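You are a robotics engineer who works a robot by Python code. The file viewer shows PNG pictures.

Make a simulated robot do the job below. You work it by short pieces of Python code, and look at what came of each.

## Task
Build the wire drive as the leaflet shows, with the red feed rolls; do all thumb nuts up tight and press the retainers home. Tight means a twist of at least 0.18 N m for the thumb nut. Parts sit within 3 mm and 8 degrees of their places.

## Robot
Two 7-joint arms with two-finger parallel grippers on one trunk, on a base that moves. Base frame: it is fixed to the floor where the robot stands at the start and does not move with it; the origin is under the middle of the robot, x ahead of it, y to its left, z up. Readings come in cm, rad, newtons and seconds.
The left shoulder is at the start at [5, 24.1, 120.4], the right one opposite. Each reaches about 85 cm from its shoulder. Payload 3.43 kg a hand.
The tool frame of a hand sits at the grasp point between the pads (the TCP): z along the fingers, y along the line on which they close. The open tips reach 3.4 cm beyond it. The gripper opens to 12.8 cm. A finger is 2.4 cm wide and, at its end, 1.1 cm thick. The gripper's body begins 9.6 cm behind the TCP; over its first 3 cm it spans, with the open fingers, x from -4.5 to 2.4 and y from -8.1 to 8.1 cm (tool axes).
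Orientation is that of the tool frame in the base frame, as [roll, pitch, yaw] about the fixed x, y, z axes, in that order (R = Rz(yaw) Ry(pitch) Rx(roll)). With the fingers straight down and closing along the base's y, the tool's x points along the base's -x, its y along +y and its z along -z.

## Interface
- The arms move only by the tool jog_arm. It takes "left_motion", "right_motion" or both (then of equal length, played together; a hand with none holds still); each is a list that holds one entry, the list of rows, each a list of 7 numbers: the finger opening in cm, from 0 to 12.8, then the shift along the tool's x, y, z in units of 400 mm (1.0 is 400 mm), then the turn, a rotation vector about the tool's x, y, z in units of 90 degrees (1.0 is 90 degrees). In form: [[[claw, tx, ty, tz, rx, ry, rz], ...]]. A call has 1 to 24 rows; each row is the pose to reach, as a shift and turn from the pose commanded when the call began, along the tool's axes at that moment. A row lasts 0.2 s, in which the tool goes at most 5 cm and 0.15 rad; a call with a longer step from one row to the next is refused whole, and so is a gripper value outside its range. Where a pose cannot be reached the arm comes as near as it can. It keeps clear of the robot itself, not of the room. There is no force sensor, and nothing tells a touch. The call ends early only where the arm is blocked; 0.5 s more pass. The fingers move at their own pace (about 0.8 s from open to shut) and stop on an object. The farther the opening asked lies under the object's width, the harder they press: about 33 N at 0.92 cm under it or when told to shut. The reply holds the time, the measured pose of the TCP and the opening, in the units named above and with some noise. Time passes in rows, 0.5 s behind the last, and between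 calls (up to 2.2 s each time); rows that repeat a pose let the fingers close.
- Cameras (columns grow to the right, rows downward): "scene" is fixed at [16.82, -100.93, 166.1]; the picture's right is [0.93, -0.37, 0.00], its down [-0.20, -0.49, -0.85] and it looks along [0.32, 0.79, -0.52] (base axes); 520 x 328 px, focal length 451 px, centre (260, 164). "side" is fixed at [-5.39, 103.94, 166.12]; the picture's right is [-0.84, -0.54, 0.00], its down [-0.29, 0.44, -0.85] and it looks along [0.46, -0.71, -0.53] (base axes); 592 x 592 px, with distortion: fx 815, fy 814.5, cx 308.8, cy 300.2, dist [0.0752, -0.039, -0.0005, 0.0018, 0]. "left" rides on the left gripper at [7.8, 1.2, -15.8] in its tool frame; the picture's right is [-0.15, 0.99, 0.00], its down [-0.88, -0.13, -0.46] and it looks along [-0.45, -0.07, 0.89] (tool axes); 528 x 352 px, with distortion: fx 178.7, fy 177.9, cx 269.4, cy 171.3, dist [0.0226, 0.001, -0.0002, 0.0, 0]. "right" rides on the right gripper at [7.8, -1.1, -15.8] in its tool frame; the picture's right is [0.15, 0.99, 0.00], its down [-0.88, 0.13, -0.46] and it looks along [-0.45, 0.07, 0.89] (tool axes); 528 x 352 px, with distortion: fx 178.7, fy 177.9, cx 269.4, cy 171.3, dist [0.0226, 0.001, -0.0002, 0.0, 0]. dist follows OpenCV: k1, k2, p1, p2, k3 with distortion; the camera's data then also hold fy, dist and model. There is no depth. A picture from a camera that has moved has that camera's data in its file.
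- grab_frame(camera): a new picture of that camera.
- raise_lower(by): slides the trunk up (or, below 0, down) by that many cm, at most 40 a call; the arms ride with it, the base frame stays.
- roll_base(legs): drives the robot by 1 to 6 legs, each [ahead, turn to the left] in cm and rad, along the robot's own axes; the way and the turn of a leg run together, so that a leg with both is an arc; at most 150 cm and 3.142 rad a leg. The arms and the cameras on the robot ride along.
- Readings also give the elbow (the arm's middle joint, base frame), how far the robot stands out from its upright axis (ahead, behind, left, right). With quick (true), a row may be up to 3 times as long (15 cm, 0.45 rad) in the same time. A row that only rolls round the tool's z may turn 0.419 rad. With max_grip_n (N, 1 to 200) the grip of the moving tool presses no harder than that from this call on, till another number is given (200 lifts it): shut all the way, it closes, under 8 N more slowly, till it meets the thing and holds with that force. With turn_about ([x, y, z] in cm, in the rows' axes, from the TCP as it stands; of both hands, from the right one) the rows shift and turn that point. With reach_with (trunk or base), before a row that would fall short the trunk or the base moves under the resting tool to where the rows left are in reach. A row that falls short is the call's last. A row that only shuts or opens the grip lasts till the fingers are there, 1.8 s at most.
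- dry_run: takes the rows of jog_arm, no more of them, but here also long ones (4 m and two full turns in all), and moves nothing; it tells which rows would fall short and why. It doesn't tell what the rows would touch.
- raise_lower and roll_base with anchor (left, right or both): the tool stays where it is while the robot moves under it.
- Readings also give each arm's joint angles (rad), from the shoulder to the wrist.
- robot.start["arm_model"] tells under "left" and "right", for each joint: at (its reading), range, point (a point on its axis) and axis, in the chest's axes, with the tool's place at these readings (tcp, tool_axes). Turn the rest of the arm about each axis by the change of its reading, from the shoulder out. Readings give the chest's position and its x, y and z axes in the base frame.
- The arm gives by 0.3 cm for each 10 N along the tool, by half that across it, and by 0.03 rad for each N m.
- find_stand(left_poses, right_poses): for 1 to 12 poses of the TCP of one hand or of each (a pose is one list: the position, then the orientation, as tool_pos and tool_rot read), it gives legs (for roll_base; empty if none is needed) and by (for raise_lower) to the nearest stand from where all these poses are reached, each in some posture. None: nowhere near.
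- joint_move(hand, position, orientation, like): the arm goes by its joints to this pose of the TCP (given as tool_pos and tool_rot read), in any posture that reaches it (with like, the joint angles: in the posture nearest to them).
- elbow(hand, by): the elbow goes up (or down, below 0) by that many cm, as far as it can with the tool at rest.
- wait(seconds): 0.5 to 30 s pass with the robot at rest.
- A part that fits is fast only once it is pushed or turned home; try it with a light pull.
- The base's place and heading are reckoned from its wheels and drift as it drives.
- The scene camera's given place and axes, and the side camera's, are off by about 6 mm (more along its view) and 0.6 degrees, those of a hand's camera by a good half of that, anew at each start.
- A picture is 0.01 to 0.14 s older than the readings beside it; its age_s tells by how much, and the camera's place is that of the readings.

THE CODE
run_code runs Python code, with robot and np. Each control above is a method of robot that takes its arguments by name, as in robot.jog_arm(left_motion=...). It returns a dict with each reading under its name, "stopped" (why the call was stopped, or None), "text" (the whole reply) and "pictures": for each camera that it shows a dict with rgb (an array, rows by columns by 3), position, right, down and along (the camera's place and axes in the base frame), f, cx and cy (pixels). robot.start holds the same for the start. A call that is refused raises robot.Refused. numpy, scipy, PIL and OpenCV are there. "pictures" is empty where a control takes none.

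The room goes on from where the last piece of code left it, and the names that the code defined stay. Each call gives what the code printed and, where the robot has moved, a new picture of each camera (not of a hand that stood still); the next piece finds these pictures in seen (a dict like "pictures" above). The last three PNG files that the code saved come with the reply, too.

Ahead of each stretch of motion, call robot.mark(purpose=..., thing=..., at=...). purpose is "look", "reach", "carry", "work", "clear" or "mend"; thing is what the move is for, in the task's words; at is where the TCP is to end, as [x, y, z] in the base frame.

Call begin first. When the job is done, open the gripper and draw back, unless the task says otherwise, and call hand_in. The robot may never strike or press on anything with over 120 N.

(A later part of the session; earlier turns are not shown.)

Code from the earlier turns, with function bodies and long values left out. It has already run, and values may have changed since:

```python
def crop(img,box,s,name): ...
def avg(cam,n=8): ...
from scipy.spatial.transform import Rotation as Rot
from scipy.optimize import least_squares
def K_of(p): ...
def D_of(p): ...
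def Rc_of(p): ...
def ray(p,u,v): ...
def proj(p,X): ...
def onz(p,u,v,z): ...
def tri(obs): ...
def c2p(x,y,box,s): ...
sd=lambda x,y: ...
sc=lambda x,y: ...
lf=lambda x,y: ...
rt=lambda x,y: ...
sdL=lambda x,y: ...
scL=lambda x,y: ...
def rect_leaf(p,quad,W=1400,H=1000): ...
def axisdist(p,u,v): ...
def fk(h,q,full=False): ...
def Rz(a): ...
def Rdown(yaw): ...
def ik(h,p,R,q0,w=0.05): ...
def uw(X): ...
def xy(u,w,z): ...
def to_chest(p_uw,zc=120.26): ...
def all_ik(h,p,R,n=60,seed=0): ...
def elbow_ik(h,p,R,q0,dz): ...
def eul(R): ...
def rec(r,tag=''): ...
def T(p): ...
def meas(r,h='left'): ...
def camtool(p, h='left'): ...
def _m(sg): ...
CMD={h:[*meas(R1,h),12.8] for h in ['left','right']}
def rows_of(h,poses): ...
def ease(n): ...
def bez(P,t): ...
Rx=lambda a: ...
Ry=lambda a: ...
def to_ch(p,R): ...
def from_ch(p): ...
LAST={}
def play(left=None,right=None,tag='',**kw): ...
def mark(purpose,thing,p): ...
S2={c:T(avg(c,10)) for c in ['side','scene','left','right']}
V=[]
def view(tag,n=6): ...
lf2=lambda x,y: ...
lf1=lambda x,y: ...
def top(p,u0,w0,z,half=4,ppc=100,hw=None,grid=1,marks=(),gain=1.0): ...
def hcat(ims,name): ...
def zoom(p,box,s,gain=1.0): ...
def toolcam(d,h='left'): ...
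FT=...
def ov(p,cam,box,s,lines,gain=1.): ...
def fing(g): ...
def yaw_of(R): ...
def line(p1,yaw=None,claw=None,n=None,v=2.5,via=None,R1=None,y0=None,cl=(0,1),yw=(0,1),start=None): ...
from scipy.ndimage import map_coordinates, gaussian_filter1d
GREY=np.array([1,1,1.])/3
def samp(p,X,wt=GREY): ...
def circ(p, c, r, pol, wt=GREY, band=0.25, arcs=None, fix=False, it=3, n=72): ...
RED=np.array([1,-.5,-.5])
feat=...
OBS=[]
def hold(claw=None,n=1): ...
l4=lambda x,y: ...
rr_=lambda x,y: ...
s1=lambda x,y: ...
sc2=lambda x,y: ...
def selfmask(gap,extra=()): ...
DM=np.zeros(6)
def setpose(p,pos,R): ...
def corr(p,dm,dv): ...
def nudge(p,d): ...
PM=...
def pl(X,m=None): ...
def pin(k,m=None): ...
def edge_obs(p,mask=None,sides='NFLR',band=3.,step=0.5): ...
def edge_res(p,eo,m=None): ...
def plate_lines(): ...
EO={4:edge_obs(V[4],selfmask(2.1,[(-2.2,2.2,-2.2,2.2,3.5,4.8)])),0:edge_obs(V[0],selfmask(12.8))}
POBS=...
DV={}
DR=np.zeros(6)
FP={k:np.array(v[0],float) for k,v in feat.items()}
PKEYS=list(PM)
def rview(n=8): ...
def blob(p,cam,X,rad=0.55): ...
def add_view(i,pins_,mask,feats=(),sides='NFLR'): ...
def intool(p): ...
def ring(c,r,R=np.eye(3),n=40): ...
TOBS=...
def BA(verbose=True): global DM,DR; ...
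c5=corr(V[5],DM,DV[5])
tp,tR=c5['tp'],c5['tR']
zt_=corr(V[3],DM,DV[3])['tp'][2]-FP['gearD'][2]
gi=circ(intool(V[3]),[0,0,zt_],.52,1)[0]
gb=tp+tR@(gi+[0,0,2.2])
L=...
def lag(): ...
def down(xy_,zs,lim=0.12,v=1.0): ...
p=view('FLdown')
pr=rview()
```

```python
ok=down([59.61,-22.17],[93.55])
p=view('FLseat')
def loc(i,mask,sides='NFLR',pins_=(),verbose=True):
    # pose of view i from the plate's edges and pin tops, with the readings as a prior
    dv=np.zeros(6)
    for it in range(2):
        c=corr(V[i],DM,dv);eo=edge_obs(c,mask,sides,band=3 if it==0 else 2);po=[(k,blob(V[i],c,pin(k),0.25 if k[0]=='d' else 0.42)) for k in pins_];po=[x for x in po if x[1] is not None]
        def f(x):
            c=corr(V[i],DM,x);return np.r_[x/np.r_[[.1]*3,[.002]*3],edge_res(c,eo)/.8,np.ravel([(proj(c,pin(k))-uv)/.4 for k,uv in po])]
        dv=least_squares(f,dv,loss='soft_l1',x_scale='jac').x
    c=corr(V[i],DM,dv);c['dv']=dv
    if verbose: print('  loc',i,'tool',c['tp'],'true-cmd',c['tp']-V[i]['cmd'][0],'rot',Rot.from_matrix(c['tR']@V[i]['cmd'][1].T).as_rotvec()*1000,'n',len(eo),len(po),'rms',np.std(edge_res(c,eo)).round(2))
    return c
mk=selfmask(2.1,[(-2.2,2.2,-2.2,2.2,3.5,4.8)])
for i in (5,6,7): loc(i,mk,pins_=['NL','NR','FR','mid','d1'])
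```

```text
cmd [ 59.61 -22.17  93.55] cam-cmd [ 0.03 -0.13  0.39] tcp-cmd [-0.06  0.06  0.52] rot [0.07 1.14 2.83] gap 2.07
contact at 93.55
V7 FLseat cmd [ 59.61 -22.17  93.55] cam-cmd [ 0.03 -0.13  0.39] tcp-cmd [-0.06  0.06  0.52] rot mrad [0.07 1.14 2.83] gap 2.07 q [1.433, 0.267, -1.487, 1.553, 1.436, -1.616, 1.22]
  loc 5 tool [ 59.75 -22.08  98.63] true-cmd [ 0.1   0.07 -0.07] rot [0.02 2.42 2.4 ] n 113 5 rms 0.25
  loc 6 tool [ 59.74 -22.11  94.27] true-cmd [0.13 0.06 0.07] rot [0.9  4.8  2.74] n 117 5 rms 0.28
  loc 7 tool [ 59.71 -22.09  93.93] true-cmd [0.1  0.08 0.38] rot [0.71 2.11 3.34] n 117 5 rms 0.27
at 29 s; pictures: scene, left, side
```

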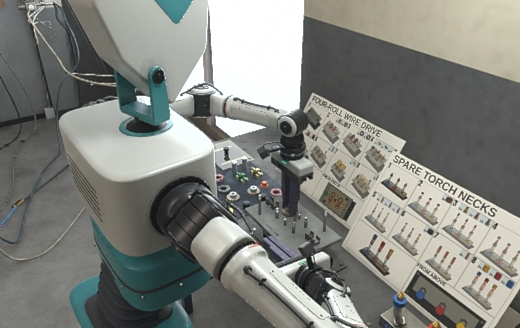

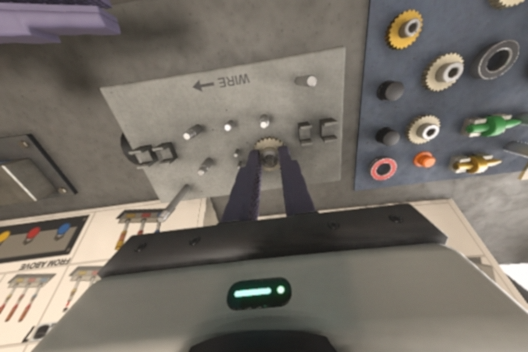

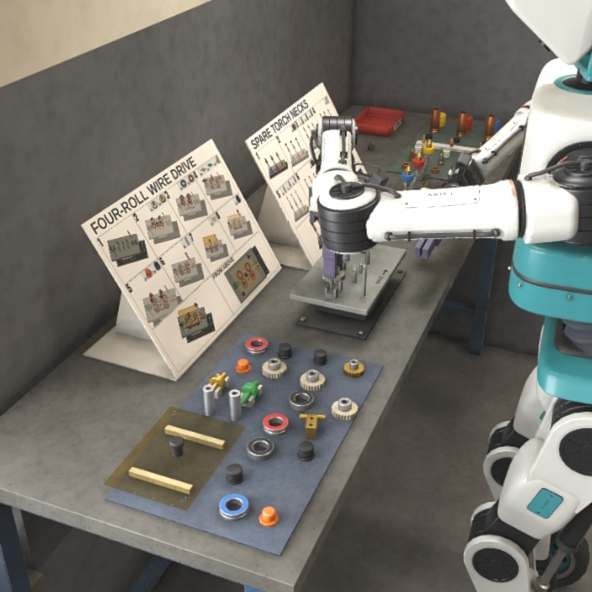

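```python
def release(gap,z=None):
    p,R,c=CMD['left'];p=p.copy()
    if z is not None:
        g=LAST['r']['left_finger_gap'];p[2]=z;return [(p,R,c),(p,R,gap)]
    return [(p,R,gap)]
def transfer(p1,zc,claw=None,yaw=None,y0=None,start=None,v=4.2,up=None,cl=(0.15,.7),yw=(0.12,.88)):
    # straight up, over at height zc, straight down, with rounded corners
    p0,R0,c0=start or CMD['left'];p1=np.array(p1,float);c1=c0 if claw is None else claw
    a=np.array([p0[0],p0[1],max(zc,p0[2])]);b=np.array([p1[0],p1[1],max(zc,p1[2])]);Lh=np.linalg.norm(b-a);d=(b-a)/max(Lh,1e-6)
    r0=min(max(a[2]-p0[2]-(up if up is not None else 0.45*(a[2]-p0[2])),0),Lh/2);r1=min(0.7*(b[2]-p1[2]),Lh/2)
    C=[p0,a-[0,0,r0]]+[bez([a-[0,0,r0],a,a+d*min(1.3*r0,Lh/2)],t) for t in np.linspace(0,1,20)]+[bez([b-d*min(1.3*r1,Lh/2),b,b-[0,0,r1]],t) for t in np.linspace(0,1,20)]+[p1]
    C=np.array(C);s=np.r_[0,np.cumsum(np.linalg.norm(np.diff(C,axis=0),axis=1)+1e-9)]
    if yaw is None: rv=np.zeros(3)
    elif y0 is None: rv=Rot.from_matrix(Rdown(yaw)@R0.T).as_rotvec()
    else: rv=np.array([0,0,yaw-y0])
    n=int(max(3,np.ceil(1.3*s[-1]/v),np.ceil(1.32*np.linalg.norm(rv)/0.145/(yw[1]-yw[0]))));out=[]
    for e in ease(n):
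        fy=np.clip((e-yw[0])/(yw[1]-yw[0]),0,1);fc=np.clip((e-cl[0])/(cl[1]-cl[0]),0,1)
        out.append((np.array([np.interp(e*s[-1],s,C[:,k]) for k in range(3)]),Rot.from_rotvec(rv*fy).as_matrix()@R0,c0+(c1-c0)*fc))
    return out
def run(path,check=True,**kw):
    for i in range(0,len(path),24):
        ch=path[i:i+24]
        if check:
            t=robot.dry_run(left_motion=[rows_of('left',ch)])['text']
            if 'every row' not in t: raise RuntimeError(t)
        r=play(left=ch,**kw)
        if r['stopped']: raise RuntimeError(r['text'])
    return r
mark('clear','gear',[59.6,-22.2,97])
run(release(3.4,93.9),check=False)
pr=rview();p=view('FLrel',4)
mark('reach','gear',[61.85,0.5,86.85])
path=transfer([61.85,0.45,89.8],99.5,claw=4.0,up=3.5);print(len(path));run(path)
p=view('preC');pr=rview()
hcat([zoom(p,(225,110,315,200),7),zoom(pr,(310,85,400,175),7,1.3)],'a.png')
def teeth(cam,c,r0=1.75,r1=2.25,arcs=(0,360),Ns=range(18,40)):
    a=np.radians(np.arange(*arcs,1.5));rs=np.arange(r0,r1,.03);I=samp(cam,np.array(c)+np.stack([np.cos(a)[:,None]*rs,np.sin(a)[:,None]*rs,0*a[:,None]*rs],-1),np.array([.7,.5,-.2])).mean(1)
    I=I-gaussian_filter1d(I,9,mode='wrap' if arcs[1]-arcs[0]>=360 else 'nearest');F={N:(I*np.exp(1j*N*a)).mean() for N in Ns};N=max(F,key=lambda k:abs(F[k]));return N,np.degrees(np.angle(F[N]))/N,abs(F[N])
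c2=corr(V[2],DM,DV[2]);print(teeth(c2,FP['gearD']-[0,0,1.2]))
for rr in np.arange(1.7,2.3,.07): print(round(rr,2),teeth(c2,FP['gearD']-[0,0,1.2],rr,rr+.02), samp(c2,ring(FP['gearD']-[0,0,1.2],rr,n=200)).mean().round())
```

```text
V8 FLrel cmd [ 59.61 -22.17  93.9 ] cam-cmd [-0.05 -0.15 -0.03] tcp-cmd [ 0.02 -0.15  0.  ] rot mrad [0.44 0.33 2.95] gap 3.39 q [1.433, 0.264, -1.487, 1.555, 1.436, -1.618, 1.225]
11
V9 preC cmd [61.85  0.45 89.8 ] cam-cmd [-0.17 -0.07  0.36] tcp-cmd [-0.25  0.05  0.22] rot mrad [-2.62 -2.09  5.03] gap 3.98 q [1.344, 0.819, -1.468, 1.646, 1.414, -1.517, 0.766]
(26, np.float64(6.105177494168199), np.float64(4.108996612028703))
1.7 (25, np.float64(4.694104102454055), np.float64(0.3426111908991126)) 206.0
1.77 (25, np.float64(4.275435660455942), np.float64(0.7095075041979885)) 207.0
1.84 (26, np.float64(6.105873865368112), np.float64(1.944801845025886)) 204.0
1.91 (26, np.float64(6.090640439124804), np.float64(4.012196055095775)) 193.0
1.98 (26, np.float64(6.093625142829541), np.float64(5.993518575318942)) 174.0
2.05 (26, np.float64(6.097742491149652), np.float64(6.751389576491839)) 149.0
2.12 (26, np.float64(6.106149537528002), np.float64(5.932024881111349)) 125.0
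2.19 (26, np.float64(6.1336703617483455), np.float64(3.976289310068819)) 107.0
2.26 (26, np.float64(6.153197559752355), np.float64(1.8676175995747974)) 96.0
at 32 s; pictures: scene, left, side, a.png
```

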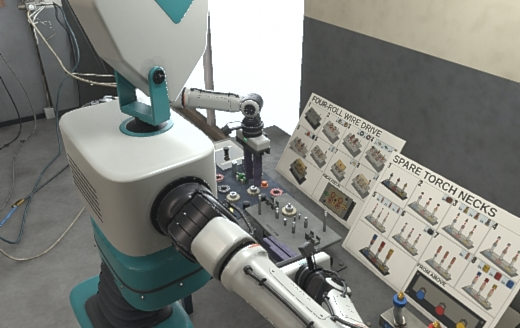

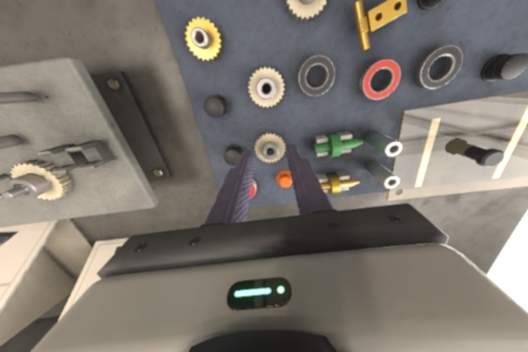

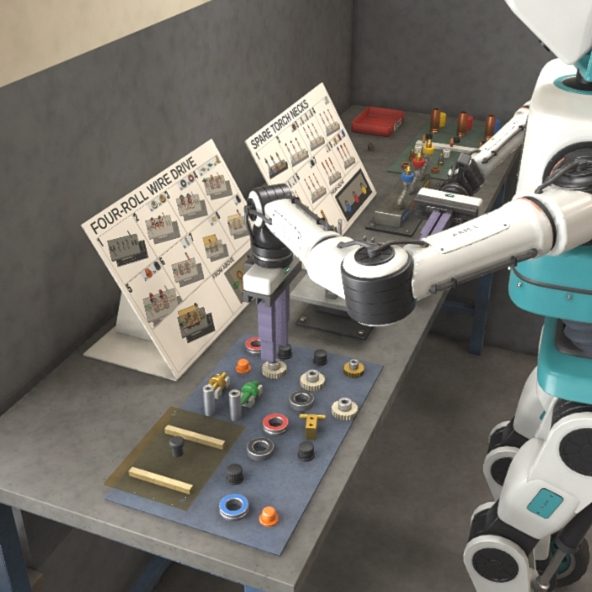

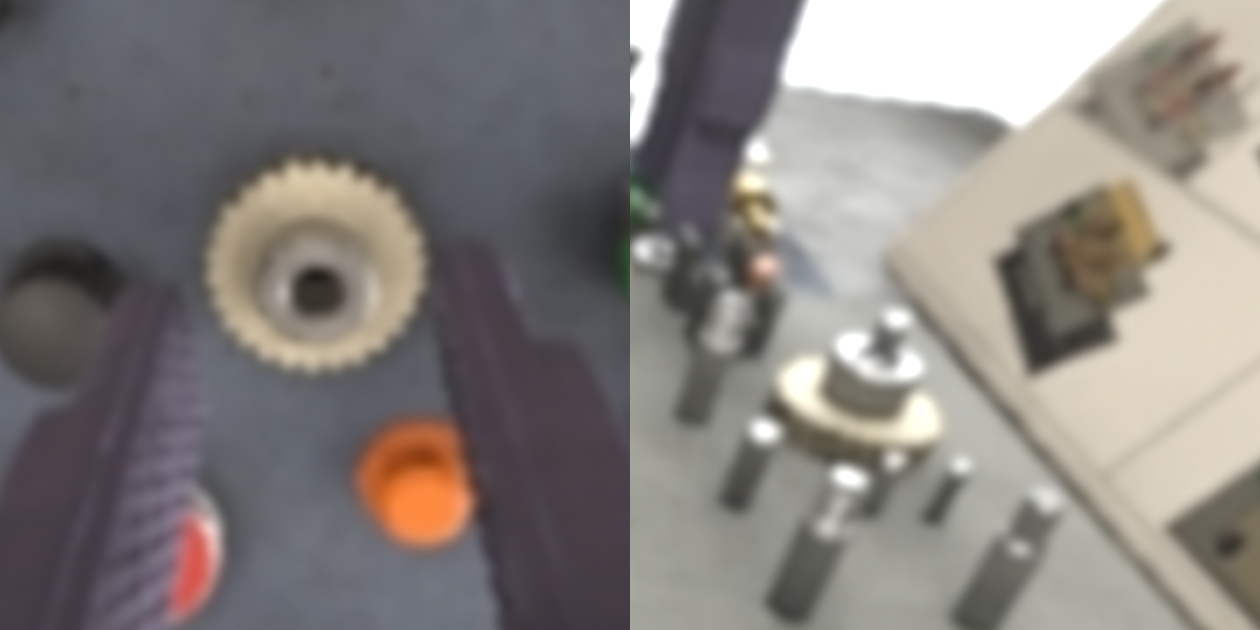

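```python
def ease(n):
    t=np.arange(1,n+1)/n;return t*t*(3-2*t)*0.72+0.28*(1-(1-t)**2)
p=view('preC2')
def mloc(i,keys,verbose=True):
    # pose of view i from known mat parts
    dv=np.zeros(6)
    for it in range(2):
        c=corr(V[i],DM,dv);ob=[]
        for k in keys:
            _,rr,pol,wt=feat[k];cc,r2,e=circ(c,FP[k],rr,pol,wt,band=.3)
            if e<0.05 and np.linalg.norm(cc-FP[k])<.4: ob.append((k,proj(c,cc)))
        f=lambda x:np.r_[x/np.r_[[.1]*3,[.002]*3],np.ravel([(proj(corr(V[i],DM,x),FP[k])-uv)/.3 for k,uv in ob])]
        so=least_squares(f,dv,loss='soft_l1',x_scale='jac');dv=so.x
    c=corr(V[i],DM,dv);c['dv']=dv
    if verbose: print('  mloc',i,c['tp'],'true-cmd',c['tp']-V[i]['cmd'][0],'rot',Rot.from_matrix(c['tR']@V[i]['cmd'][1].T).as_rotvec()*1000,[k for k,_ in ob],(so.fun[6:]*.3).round(1))
    return c
for i in (9,10):
    c=mloc(i,['gearB','pinion','red2','Th1','Th2','sp1','sp2','gearC'])
print(circ(c,FP['gearC'],.5,1),circ(c,FP['gearC']-[0,0,1.2],2.05,-1),teeth(c,FP['gearC']-[0,0,1.2]))
c8=loc(8,selfmask(3.4),pins_=['NL','NR','FR','mid','d1'])
for i in (6,7,8):
    cc=loc(i,selfmask(3.4),pins_=['NL','NR','FR','mid','d1'],verbose=False);print(i,teeth(cc,[*pin('FL')[:2],90.3+(.3 if i==6 else 0)],1.9,2.2,arcs=(130,230),Ns=[26]))
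print(teeth(c,[*pin('FL')[:2],90.3],1.9,2.15,arcs=(180,360),Ns=[26]))
```

```text
V10 preC2 cmd [61.85  0.45 89.8 ] cam-cmd [-0.17 -0.07  0.36] tcp-cmd [-0.25  0.05  0.22] rot mrad [-2.62 -2.09  5.03] gap 3.98 q [1.344, 0.819, -1.468, 1.646, 1.414, -1.517, 0.766]
  mloc 9 [61.63  0.46 90.05] true-cmd [-0.22  0.01  0.25] rot [-1.94 -1.78  4.92] ['gearB', 'pinion', 'red2', 'Th1', 'Th2', 'sp1', 'sp2', 'gearC'] [-0.1 -0.1  0.2  0.2  0.1 -0.   0.1 -0.1  0.1  0.  -0.  -0.1 -0.2  0.  -0.1  0.1]
  mloc 10 [61.63  0.46 90.05] true-cmd [-0.22  0.01  0.25] rot [-1.98 -1.81  4.91] ['gearB', 'pinion', 'red2', 'Th1', 'Th2', 'sp1', 'sp2', 'gearC'] [-0.1 -0.1  0.2  0.2  0.1 -0.   0.1 -0.1  0.   0.  -0.  -0.1 -0.2  0.  -0.2  0.1]
(array([61.79,  0.45, 84.38]), np.float64(0.49118756172674904), 0.007411218926207042) (array([61.8 ,  0.41, 83.18]), np.float64(2.0475799333945846), 0.030070450624303753) (26, np.float64(3.6451740934903216), np.float64(3.1965036210274436))
  loc 8 tool [ 59.65 -22.19  93.92] true-cmd [ 0.04 -0.02  0.02] rot [1.15 1.38 3.21] n 115 5 rms 0.29
6 (26, np.float64(-6.399672006035748), np.float64(5.598058149297744))
7 (26, np.float64(-6.920649311561684), np.float64(6.196079716079572))
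8 (26, np.float64(6.662346614526481), np.float64(5.7183090125415985))
(26, np.float64(5.911396884575593), np.float64(4.583917538194886))
at 32 s; pictures: none, as the robot has not moved
```

```python
def grip(pg,pre,shut,yaw=None,n=4,**kw):
    path=line(pg,claw=pre,n=n,yaw=yaw);path+=[(path[-1][0],path[-1][1],shut)]
    return run(path,check=False,**kw)
def inhand(i,c,X,r,pol,wt=GREY,**kw):
    cc,rr,e=circ(c,X,r,pol,wt,**kw);o=c['tR'].T@(cc-c['tp']);print('  part',cc,'r',round(rr,2),round(e,3),'in hand',o);return o
mark('reach','gear',[61.8,0.44,86.85])
grip([61.8,0.44,86.85],3.4,0.8);p=view('gripC')
c=mloc(len(V)-1,['gearB','pinion','red2','sp1','sp2'])
oC=inhand(-1,c,FP['gearC'],.52,1);ph=teeth(c,FP['gearC']-[0,0,1.2],1.9,2.2,arcs=(130,230),Ns=[26]);print(ph)
zoom(p,(225,110,315,200),7).save('a.png')
assert 1.9<LAST['r']['left_finger_gap']<2.3
yw=np.radians(0.3-ph[1]);tgt=pin('NL')-Rdown(yw)@(oC+[0,0,2.35])+[0,0,1.0]
mark('carry','gear',tgt-[0,0,4.3])
run(transfer(tgt-[.05,0,0],101.8,yaw=yw,up=5));p=view('hoverNL')
GM=selfmask(2.1,[(-2.2,2.2,-2.2,2.2,3.5,4.8)])
c=loc(len(V)-1,GM,pins_=['NR','FR','mid','d1']);print('gear bottom',c['tp']+c['tR']@(oC+[0,0,2.35]),'pin',pin('NL'))
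```

```text
V11 gripC cmd [61.8   0.44 86.85] cam-cmd [-0.03 -0.02  0.14] tcp-cmd [-0.22  0.11  0.03] rot mrad [-2.72  0.99  5.34] gap 2.06 q [1.288, 0.803, -1.484, 1.613, 1.372, -1.459, 0.756]
  mloc 11 [61.71  0.42 86.87] true-cmd [-0.09 -0.02  0.02] rot [-2.16  0.87  5.44] ['gearB', 'pinion', 'red2', 'sp1', 'sp2'] [-0.1 -0.2  0.1  0.1  0.1 -0.1  0.  -0.1 -0.2  0.1]
  part [61.78  0.42 84.38] r 0.52 0.028 in hand [-0.08  0.01  2.48]
(26, np.float64(5.020843741339342), np.float64(3.792838981002133))
V12 hoverNL cmd [ 55.37 -22.1   98.33] cam-cmd [-0.09 -0.13 -0.04] tcp-cmd [-0.11 -0.07 -0.01] rot mrad [-0.11  3.15  4.88] gap 2.06 q [1.497, 0.311, -1.436, 1.742, 1.52, -1.691, 1.286]
  loc 12 tool [ 55.45 -22.12  98.3 ] true-cmd [ 0.08 -0.02 -0.03] rot [0.17 3.25 5.12] n 113 3 rms 0.3
gear bottom [ 55.51 -22.12  93.47] pin [ 55.5  -22.1   92.49]
at 37 s; pictures: scene, left, side, a.png
```

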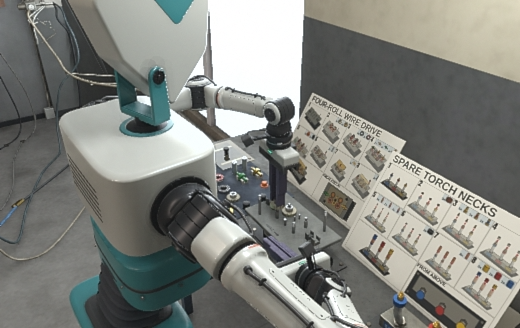

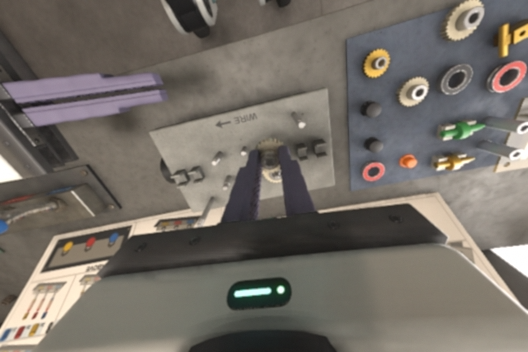

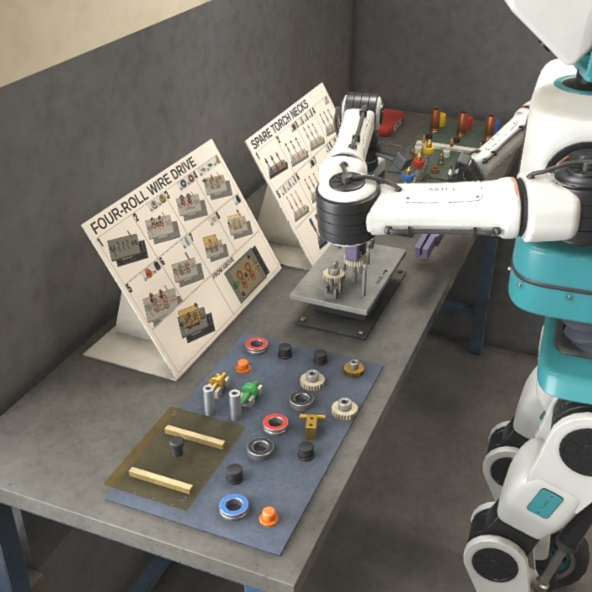

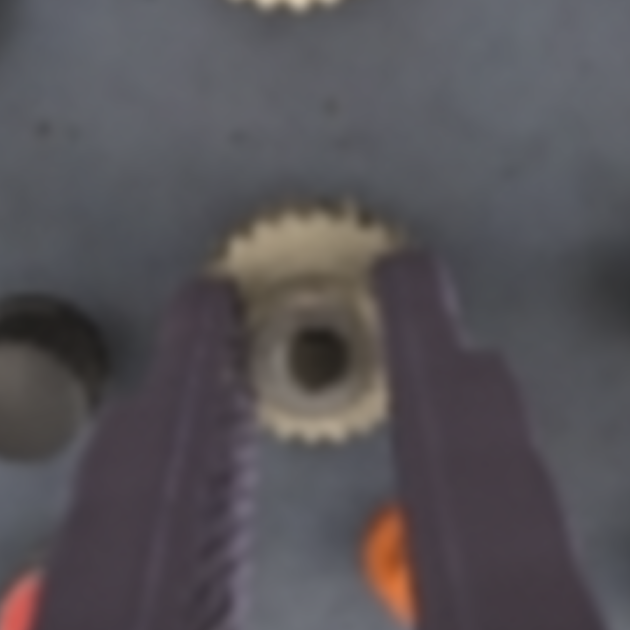

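```python
ok=down([55.36,-22.08],[95.7,94.7,93.8],lim=.2,v=1.3)
p=view('NLseat');c=loc(len(V)-1,GM,pins_=['NR','FR','mid','d1']);print('gear bottom',c['tp']+c['tR']@(oC+[0,0,2.35]));pr=rview()
hcat([zoom(p,(225,110,315,200),7,1.3),zoom(pr,(300,85,390,175),7,1.3)],'a.png')
```

```text
cmd [ 55.36 -22.08  95.7 ] cam-cmd [-0.14 -0.2  -0.05] tcp-cmd [-0.08  0.03 -0.04] rot [0.   0.15 4.84] gap 2.06
  cmd [ 55.36 -22.08  94.7 ] cam-cmd [-0.13 -0.06  0.12] tcp-cmd [-0.09 -0.03 -0.13] rot [1.81 1.99 4.66] gap 2.06
  cmd [ 55.36 -22.08  93.8 ] cam-cmd [-0.05 -0.05  0.2 ] tcp-cmd [-0.06  0.07  0.11] rot [-1.51  4.29  4.49] gap 2.06
V13 NLseat cmd [ 55.36 -22.08  93.8 ] cam-cmd [-0.05 -0.05  0.2 ] tcp-cmd [-0.06  0.07  0.11] rot mrad [-1.51  4.29  4.49] gap 2.06 q [1.422, 0.316, -1.487, 1.738, 1.442, -1.63, 1.274]
  loc 13 tool [ 55.46 -22.06  94.01] true-cmd [0.1  0.02 0.21] rot [-0.6   4.2   3.75] n 98 3 rms 0.28
gear bottom [ 55.51 -22.06  89.18]
at 39 s; pictures: scene, left, side, a.png
```

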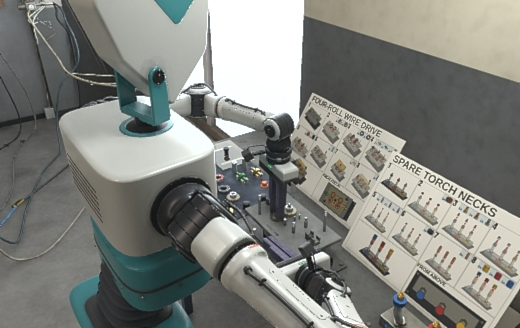

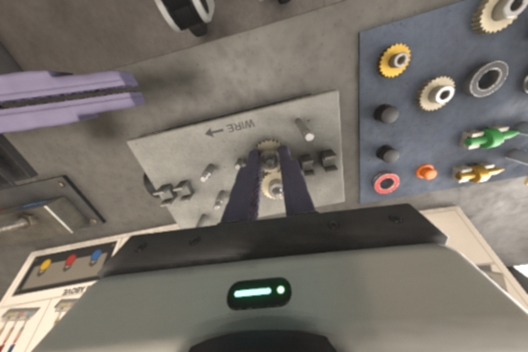

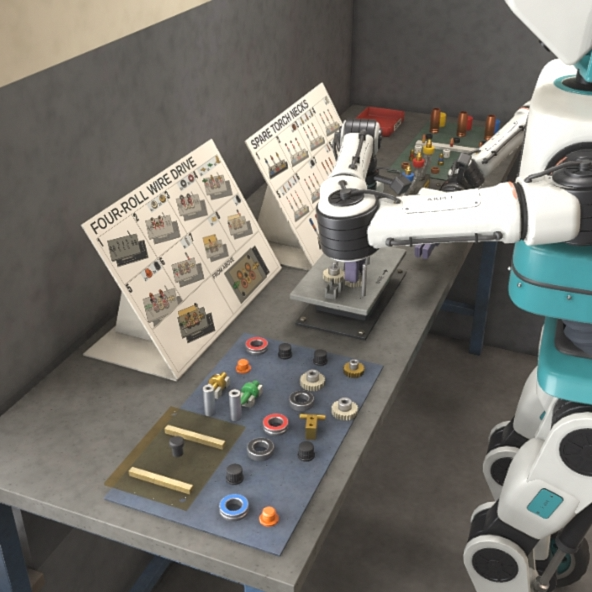

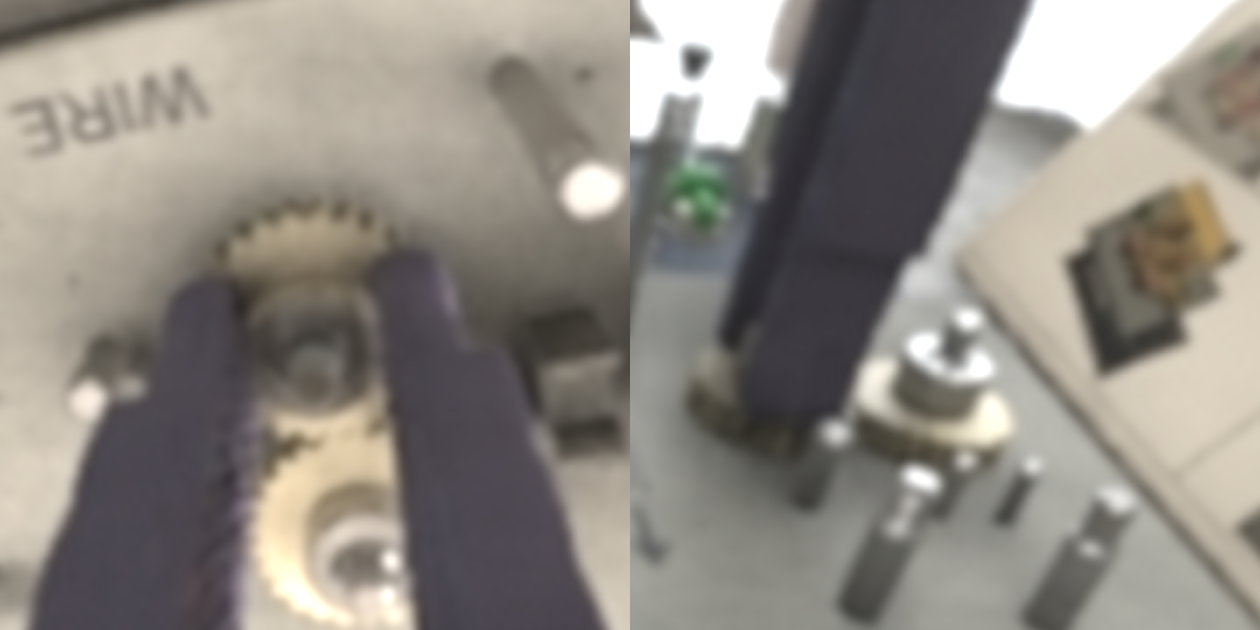

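```python
mark('clear','gear',[55.4,-22.1,99])
run(release(3.2,94.0),check=False);p=view('NLrel',4);c=loc(len(V)-1,selfmask(3.2),pins_=['NR','FR','mid','d1'])
phNL=teeth(c,[*pin('NL')[:2],90.3],1.9,2.2,arcs=(130,230),Ns=[26]);print(phNL)
mark('reach','pinion',[49.23,-4.63,86.85])
run(transfer([49.23,-4.63,89.8],101,claw=3.6,up=4.8,v=3.6));p=view('prePin')
c=mloc(len(V)-1,['gearB','pinion','gearA','Th1','Th2']);print(circ(c,FP['pinion'],.4,1));print(teeth(c,FP['pinion']-[0,0,1.2],1.45,1.9))
print(circ(c,FP['pinion']-[0,0,1.2],1.7,-1,RED+np.array([0,1,-.5])))
hcat([zoom(p,(225,110,315,200),7),top(c,49.23,-4.63,84.35,3,105)],'a.png')
```

```text
V14 NLrel cmd [ 55.36 -22.08  94.  ] cam-cmd [ 0.01 -0.19  0.07] tcp-cmd [ 0.05  0.01 -0.09] rot mrad [-0.81  3.18  5.25] gap 3.21 q [1.424, 0.312, -1.487, 1.733, 1.442, -1.63, 1.274]
  loc 14 tool [ 55.58 -22.09  93.99] true-cmd [ 0.22 -0.01 -0.01] rot [-1.06  3.65  4.61] n 99 3 rms 0.3
(26, np.float64(-1.5744928323032457), np.float64(4.633457349621253))
V15 prePin cmd [49.23 -4.63 89.8 ] cam-cmd [ 0.1  -0.26  0.08] tcp-cmd [-0.   -0.05 -0.05] rot mrad [-1.2   1.48  3.27] gap 3.53 q [1.279, 0.93, -1.489, 2.159, 1.344, -1.539, 1.086]
  mloc 15 [49.28 -4.84 89.89] true-cmd [ 0.05 -0.21  0.09] rot [-1.3   1.65  4.18] ['gearB', 'pinion', 'gearA', 'Th1', 'Th2'] [ 0.3 -0.2 -0.2  0.2  0.   0.  -0.1 -0.   0.  -0. ]
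(array([49.22, -4.6 , 84.36]), np.float64(0.4568991413989033), 0.02889407437836834)
(21, np.float64(-6.035982875121031), np.float64(2.2146902425423867))
(array([49.2 , -4.73, 83.16]), np.float64(1.7474434005436994), 0.028989668907237757)
at 43 s; pictures: scene, left, side, a.png
```

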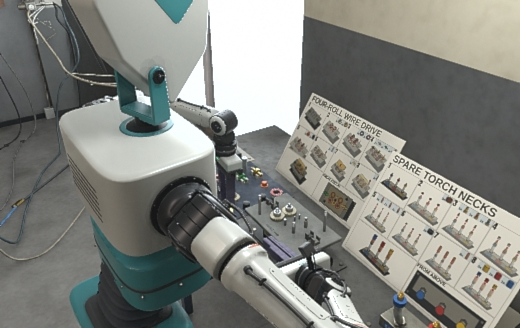

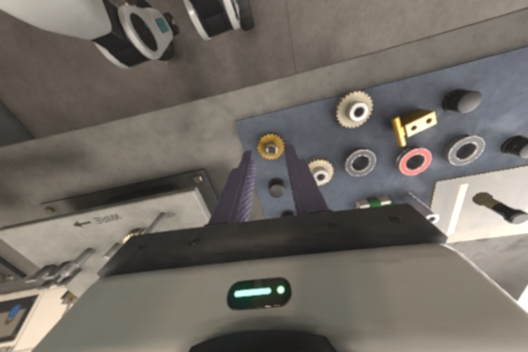

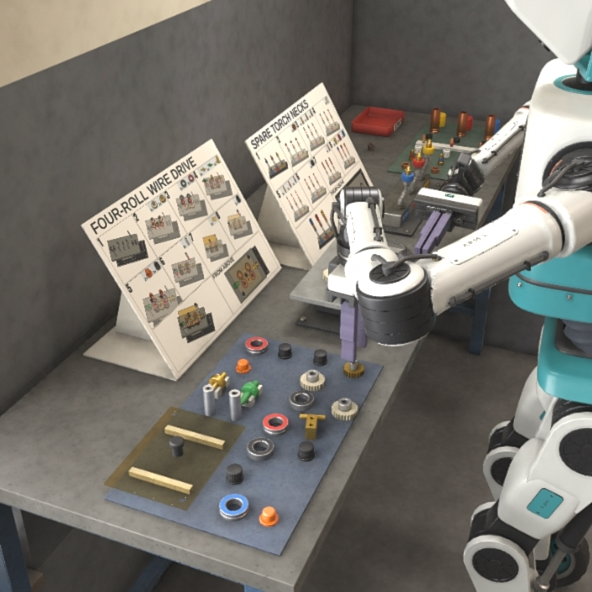

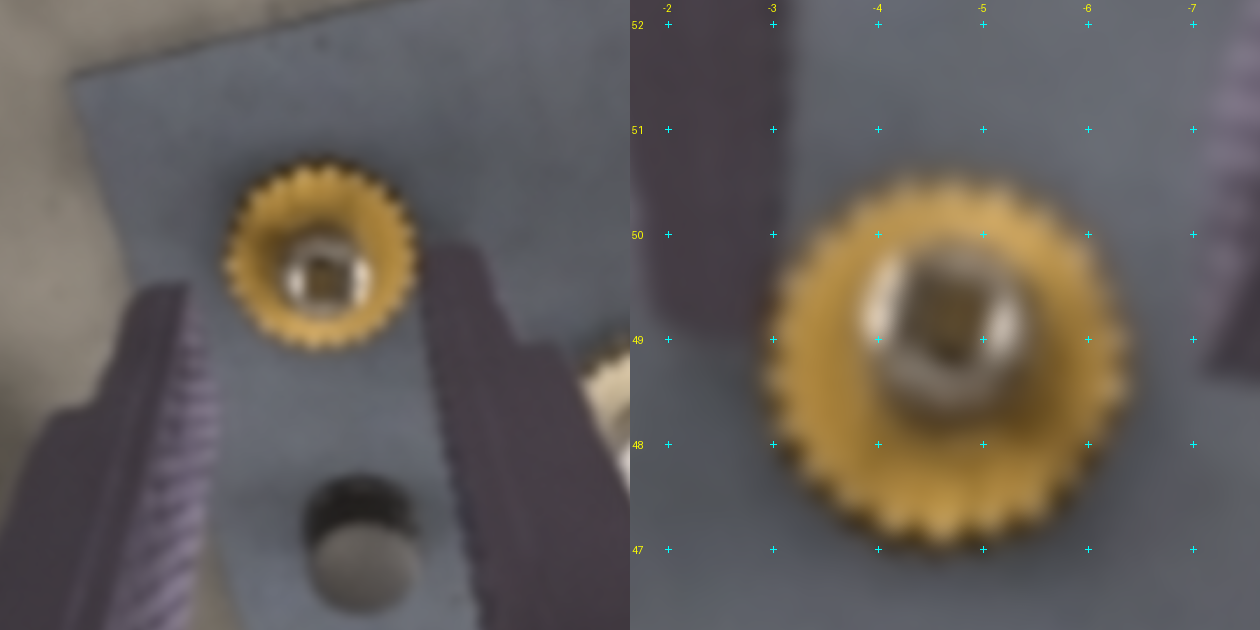

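```python
mark('reach','pinion',[49.2,-4.55,86.85])
grip([49.2,-4.55,86.85],2.8,0.4);p=view('gripPin')
c=mloc(len(V)-1,['gearB','gearA','Th1','Th2','red2'])
oP=inhand(-1,c,FP['pinion'],.45,1);oP2=inhand(-1,c,FP['pinion']-[0,0,1.2],1.72,-1,np.array([1,.3,-1.]),arcs=[(-25,25),(130,230)]);ph=teeth(c,c['tp']+c['tR']@(oP2*[1,0,1]),1.55,1.85,arcs=(120,240),Ns=[21]);print(ph)
hcat([zoom(p,(240,125,300,185),10),top(c,49.23,-4.63,83.16,3,100,marks=[(49.2,-4.65,1.72)])],'a.png')
```

```text
V16 gripPin cmd [49.2  -4.55 86.85] cam-cmd [-0.14  0.01 -0.  ] tcp-cmd [-0.05  0.07  0.02] rot mrad [1.6  2.67 3.62] gap 1.46 q [1.22, 0.929, -1.522, 2.133, 1.271, -1.487, 1.073]
  mloc 16 [49.22 -4.61 86.79] true-cmd [ 0.02 -0.06 -0.06] rot [1.14 2.46 4.42] ['gearB', 'gearA', 'Th1', 'Th2', 'red2'] [ 0.   0.1 -0.1  0.1  0.   0.1 -0.2  0.   0.2 -0.3]
  part [49.54 -4.54 84.36] r 0.39 0.022 in hand [-0.32  0.09  2.43]
  part [49.19 -4.64 83.16] r 1.76 0.028 in hand [ 0.02 -0.03  3.63]
(21, np.float64(8.337147820313591), np.float64(4.058784730706348))
at 44 s; pictures: scene, left, side, a.png
```

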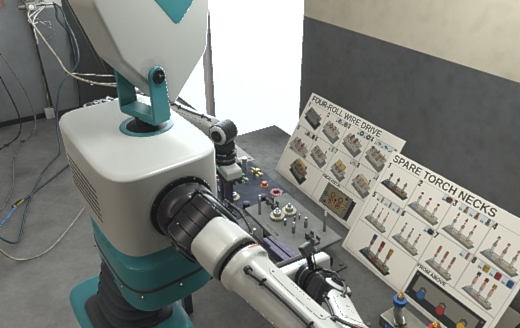

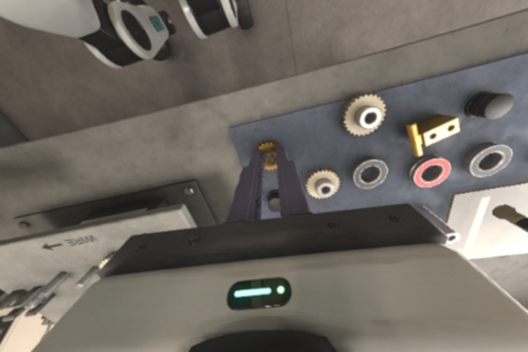

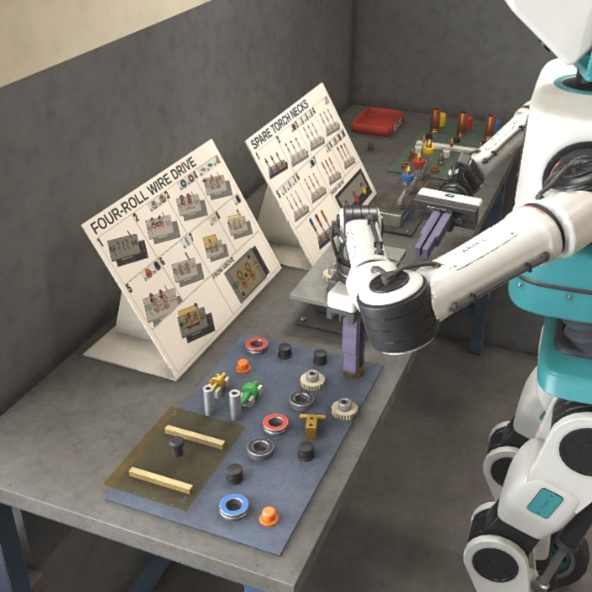

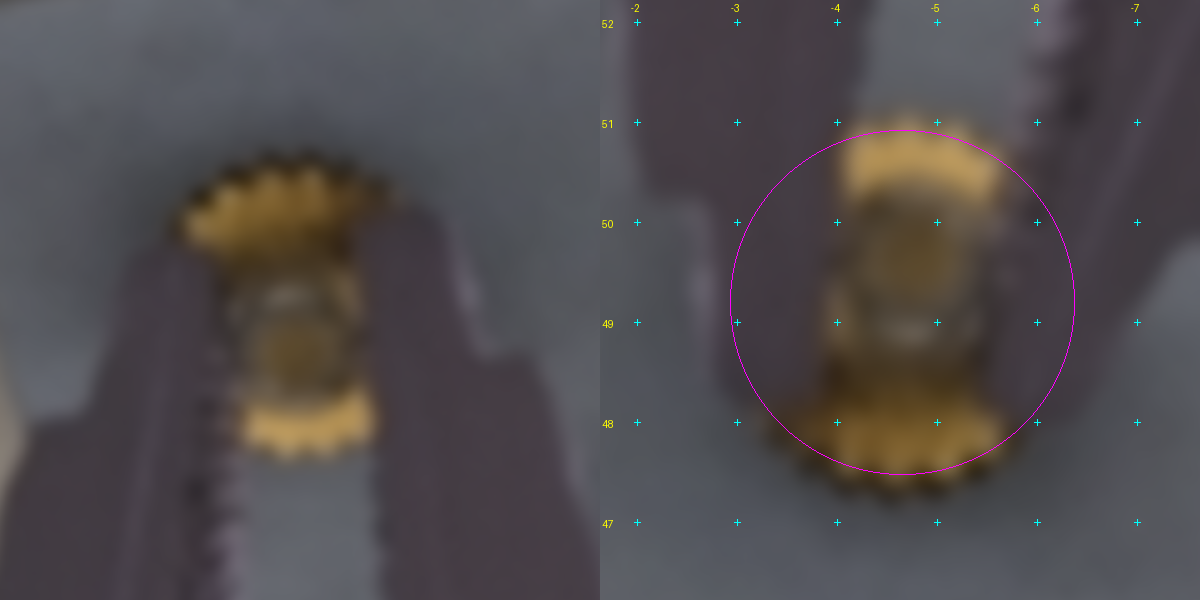

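```python
oP=np.array([0.01,0,4.78]);yw=np.radians(-4.0);tgt=pin('mid')-Rdown(yw)@oP+[0,0,1.0]
mark('carry','pinion',tgt-[0,0,3.1])
run(transfer(tgt-[.07,0,0],102.2,yaw=yw,up=8,v=3.8));p=view('hoverMid')
c=loc(len(V)-1,GM,pins_=['NR','FR','studNL']);gb=c['tp']+c['tR']@oP;print('bottom',gb,'pin',pin('mid'))
pr=rview();ov(pr,pr,(310,100,380,170),9,[ring(gb,1.8),ring(gb+[0,0,1.1],1.8),[gb,gb-[0,0,3]]],1.3).save('a.png')
```

```text
V17 hoverMid cmd [ 55.45 -25.91  97.04] cam-cmd [ 0.21 -0.06  0.06] tcp-cmd [0.14 0.07 0.09] rot mrad [ 0.8  -1.29 -0.13] gap 1.45 q [1.492, 0.195, -1.475, 1.648, 1.499, -1.656, 1.316]
  loc 17 tool [ 55.73 -25.87  97.09] true-cmd [0.28 0.04 0.06] rot [ 0.25 -0.29  0.73] n 120 2 rms 0.3
bottom [ 55.72 -25.86  92.31] pin [ 55.51 -25.91  91.26]
at 48 s; pictures: scene, left, side, a.png
```

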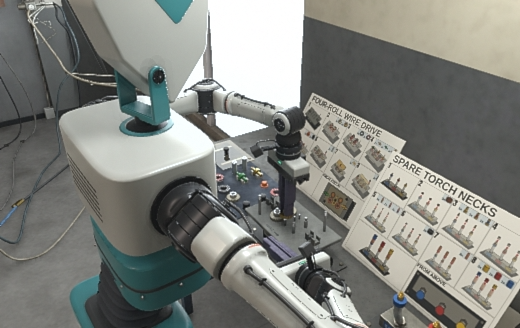

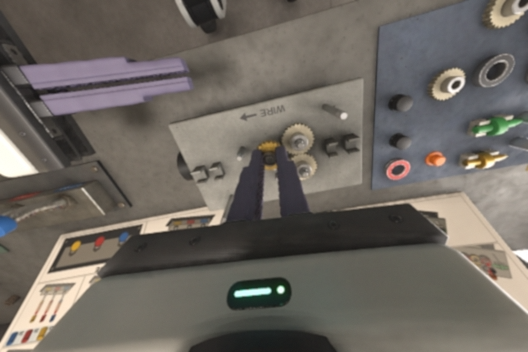

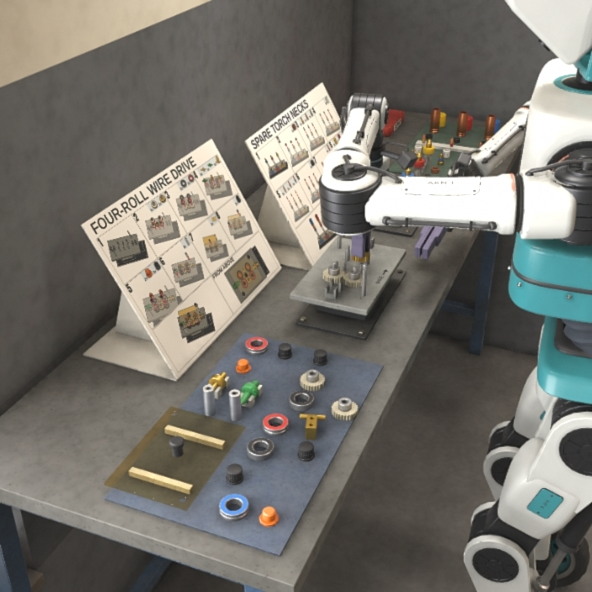

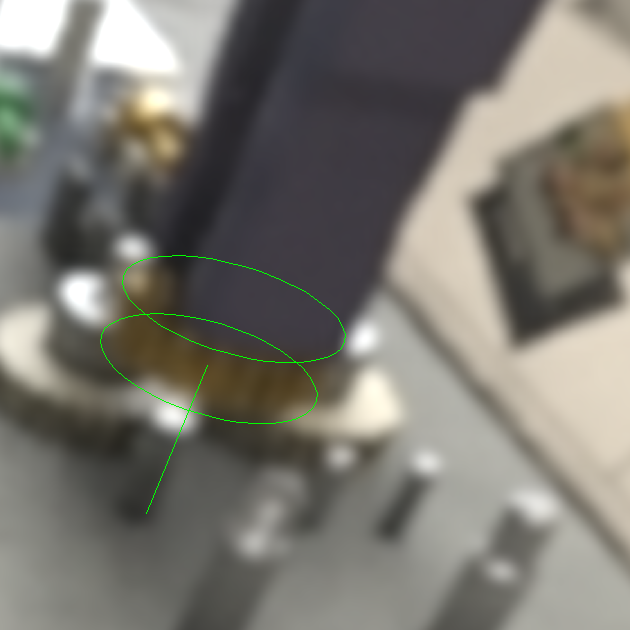

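```python
def err_to(o,X,mask,pins_=(),tag='al',sides='NFLR'):
    p=view(tag,4);c=loc(len(V)-1,mask,sides,pins_);g=c['tp']+c['tR']@o;print('  part',g,'target',X,'err',g-X);return g-X,c
run(line([55.31,-25.94,96.25],n=3),check=False)
e,c=err_to(oP,pin('mid'),GM,['NR','FR','studNL'])
if np.hypot(*e[:2])<0.1:
    xy_=CMD['left'][0][:2]-e[:2]*.8
    ok=down(xy_,[95.6,93.8],lim=.2,v=1.0)
    e,c=err_to(oP,pin('mid'),GM,['NR','FR','studNL'])
pr=rview();hcat([zoom(V[-1],(225,110,315,200),7,1.3),zoom(pr,(300,85,390,175),7,1.3)],'a.png')
```

```text
V18 al cmd [ 55.31 -25.94  96.25] cam-cmd [-0.03 -0.21  0.12] tcp-cmd [-0.14  0.06  0.13] rot mrad [ 0.06 -1.73  0.34] gap 1.45 q [1.478, 0.195, -1.484, 1.66, 1.484, -1.646, 1.326]
  loc 18 tool [ 55.43 -25.95  96.27] true-cmd [ 0.12 -0.01  0.02] rot [-0.19 -0.7   1.17] n 119 2 rms 0.34
  part [ 55.43 -25.95  91.49] target [ 55.51 -25.91  91.26] err [-0.08 -0.05  0.23]
  cmd [ 55.37 -25.9   95.6 ] cam-cmd [ 0.05 -0.26  0.02] tcp-cmd [ 0.1  -0.01  0.08] rot [ 0.8  -0.15 -1.29] gap 1.45
  cmd [ 55.37 -25.9   93.8 ] cam-cmd [ 0.01 -0.18  0.09] tcp-cmd [ 0.01 -0.01  0.09] rot [-0.67 -0.58  0.07] gap 1.45
V19 al cmd [ 55.37 -25.9   93.8 ] cam-cmd [ 0.01 -0.18  0.09] tcp-cmd [ 0.01 -0.01  0.09] rot mrad [-0.67 -0.58  0.07] gap 1.45 q [1.438, 0.197, -1.511, 1.651, 1.442, -1.613, 1.318]
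  loc 19 tool [ 55.55 -25.87  93.9 ] true-cmd [0.18 0.03 0.1 ] rot [-1.84 -0.2   1.22] n 107 2 rms 0.4
  part [ 55.54 -25.88  89.12] target [ 55.51 -25.91  91.26] err [ 0.04  0.02 -2.13]
at 50 s; pictures: scene, left, side, a.png
```

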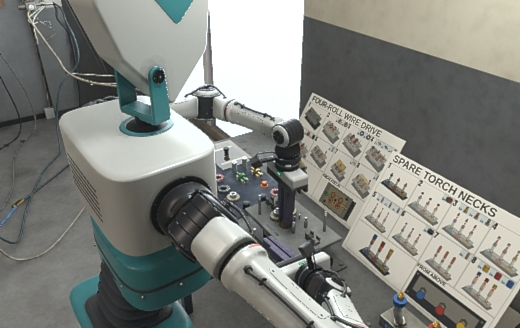

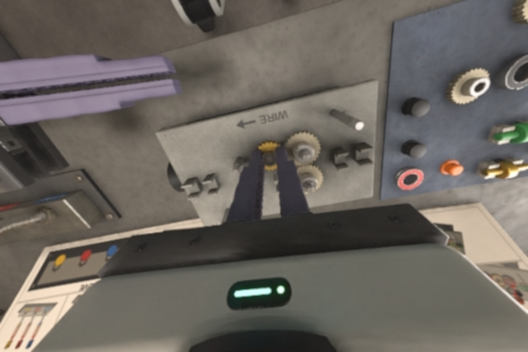

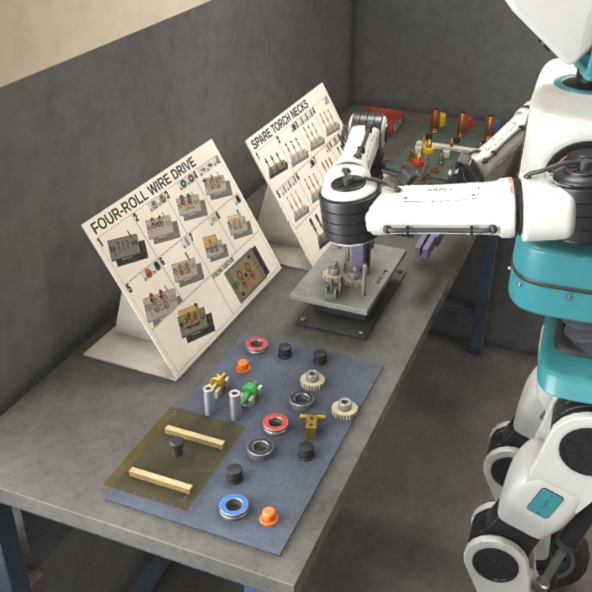

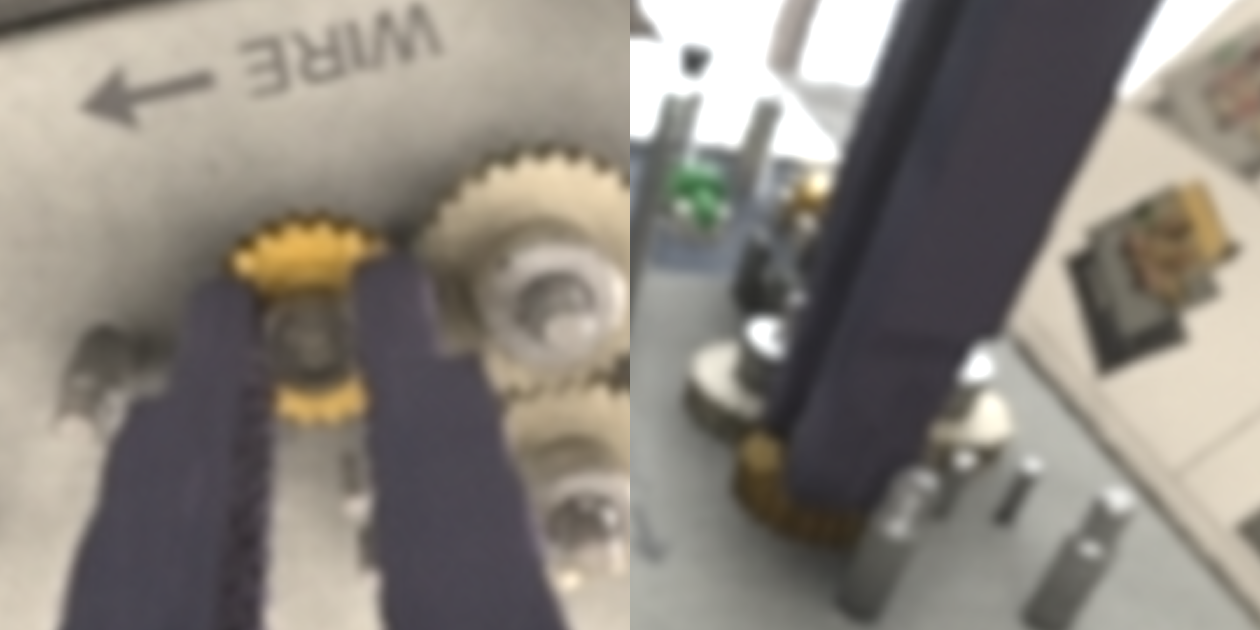

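```python
BIAS=np.array([.13,.02,0])
def fetch(thing,pg,zc,pre,shut,yaw=None,up=None,y0=None,v=3.8,hov=2.5,**kw):
    pg=np.array(pg,float);mark('reach',thing,pg)
    path=transfer(pg,zc,claw=pre,yaw=yaw,y0=y0,up=up,v=v,**kw);R=path[-1][1]
    run(path+[(pg,R,shut)]);return view('grip '+thing)
def wrap(a,p): return (a+p/2)%p-p/2
mark('clear','pinion',[55.4,-25.9,99])
run(release(2.4),check=False)
p=fetch('gear',[54.52,1.1,86.85],101,3.5,0.8,yaw=0,up=5)
c=mloc(len(V)-1,['gearA','Th1','Th2','red2'])
o=inhand(-1,c,FP['gearB'],.52,1);o2=inhand(-1,c,FP['gearB']-[0,0,1.2],2.05,-1,arcs=[(-22,22),(135,225)]);ph=teeth(c,c['tp']+c['tR']@(o2*[1,0,1]),1.9,2.2,arcs=(130,230),Ns=[26]);print(ph,'expected',c['tR'].T@(FP['gearB']-c['tp']))
zoom(p,(225,110,315,200),7).save('a.png')
assert 1.9<LAST['r']['left_finger_gap']<2.3 and abs(o[0]-o2[0])<.15
oG=np.array([(o[0]+o2[0])/2,0,o[2]+2.35]);yw=np.radians(wrap(6.3-ph[1],13.846));tgt=pin('NR')-Rdown(yw)@oG+[0,0,.6]
mark('carry','gear',tgt-[0,0,3.9])
run(transfer(tgt-BIAS,102.2,yaw=yw,up=7,v=3.8))
e,c=err_to(oG,pin('NR'),GM,['studNL'])
```

```text
V20 grip gear cmd [54.52  1.1  86.85] cam-cmd [-0.01  0.05 -0.07] tcp-cmd [-0.01  0.09  0.01] rot mrad [-1.83  1.53 -0.83] gap 2.09 q [1.271, 0.984, -1.524, 1.918, 1.347, -1.436, 0.885]
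  mloc 20 [54.56  1.07 86.81] true-cmd [ 0.04 -0.03 -0.04] rot [-1.6   1.33 -0.48] ['gearA', 'Th1', 'Th2', 'red2'] [-0.2  0.   0.  -0.1 -0.   0.1  0.1  0. ]
  part [54.51  1.08 84.37] r 0.52 0.018 in hand [0.05 0.02 2.44]
  part [54.51  1.   83.17] r 2.05 0.039 in hand [ 0.05 -0.06  3.64]
(26, np.float64(-3.599838549563875), np.float64(4.756430074046949)) expected [0.04 0.   2.44]
V21 al cmd [ 55.43 -29.73  97.89] cam-cmd [-0.03 -0.07 -0.05] tcp-cmd [ 0.16  0.21 -0.13] rot mrad [2.77 3.93 0.59] gap 2.09 q [1.504, 0.075, -1.471, 1.548, 1.503, -1.667, 1.339]
  loc 21 tool [ 55.56 -29.63  97.78] true-cmd [ 0.13  0.1  -0.11] rot [3.22 4.79 1.64] n 118 1 rms 0.26
  part [ 55.49 -29.61  92.98] target [ 55.51 -29.71  92.49] err [-0.02  0.1   0.49]
at 58 s; pictures: scene, left, side, a.png
```

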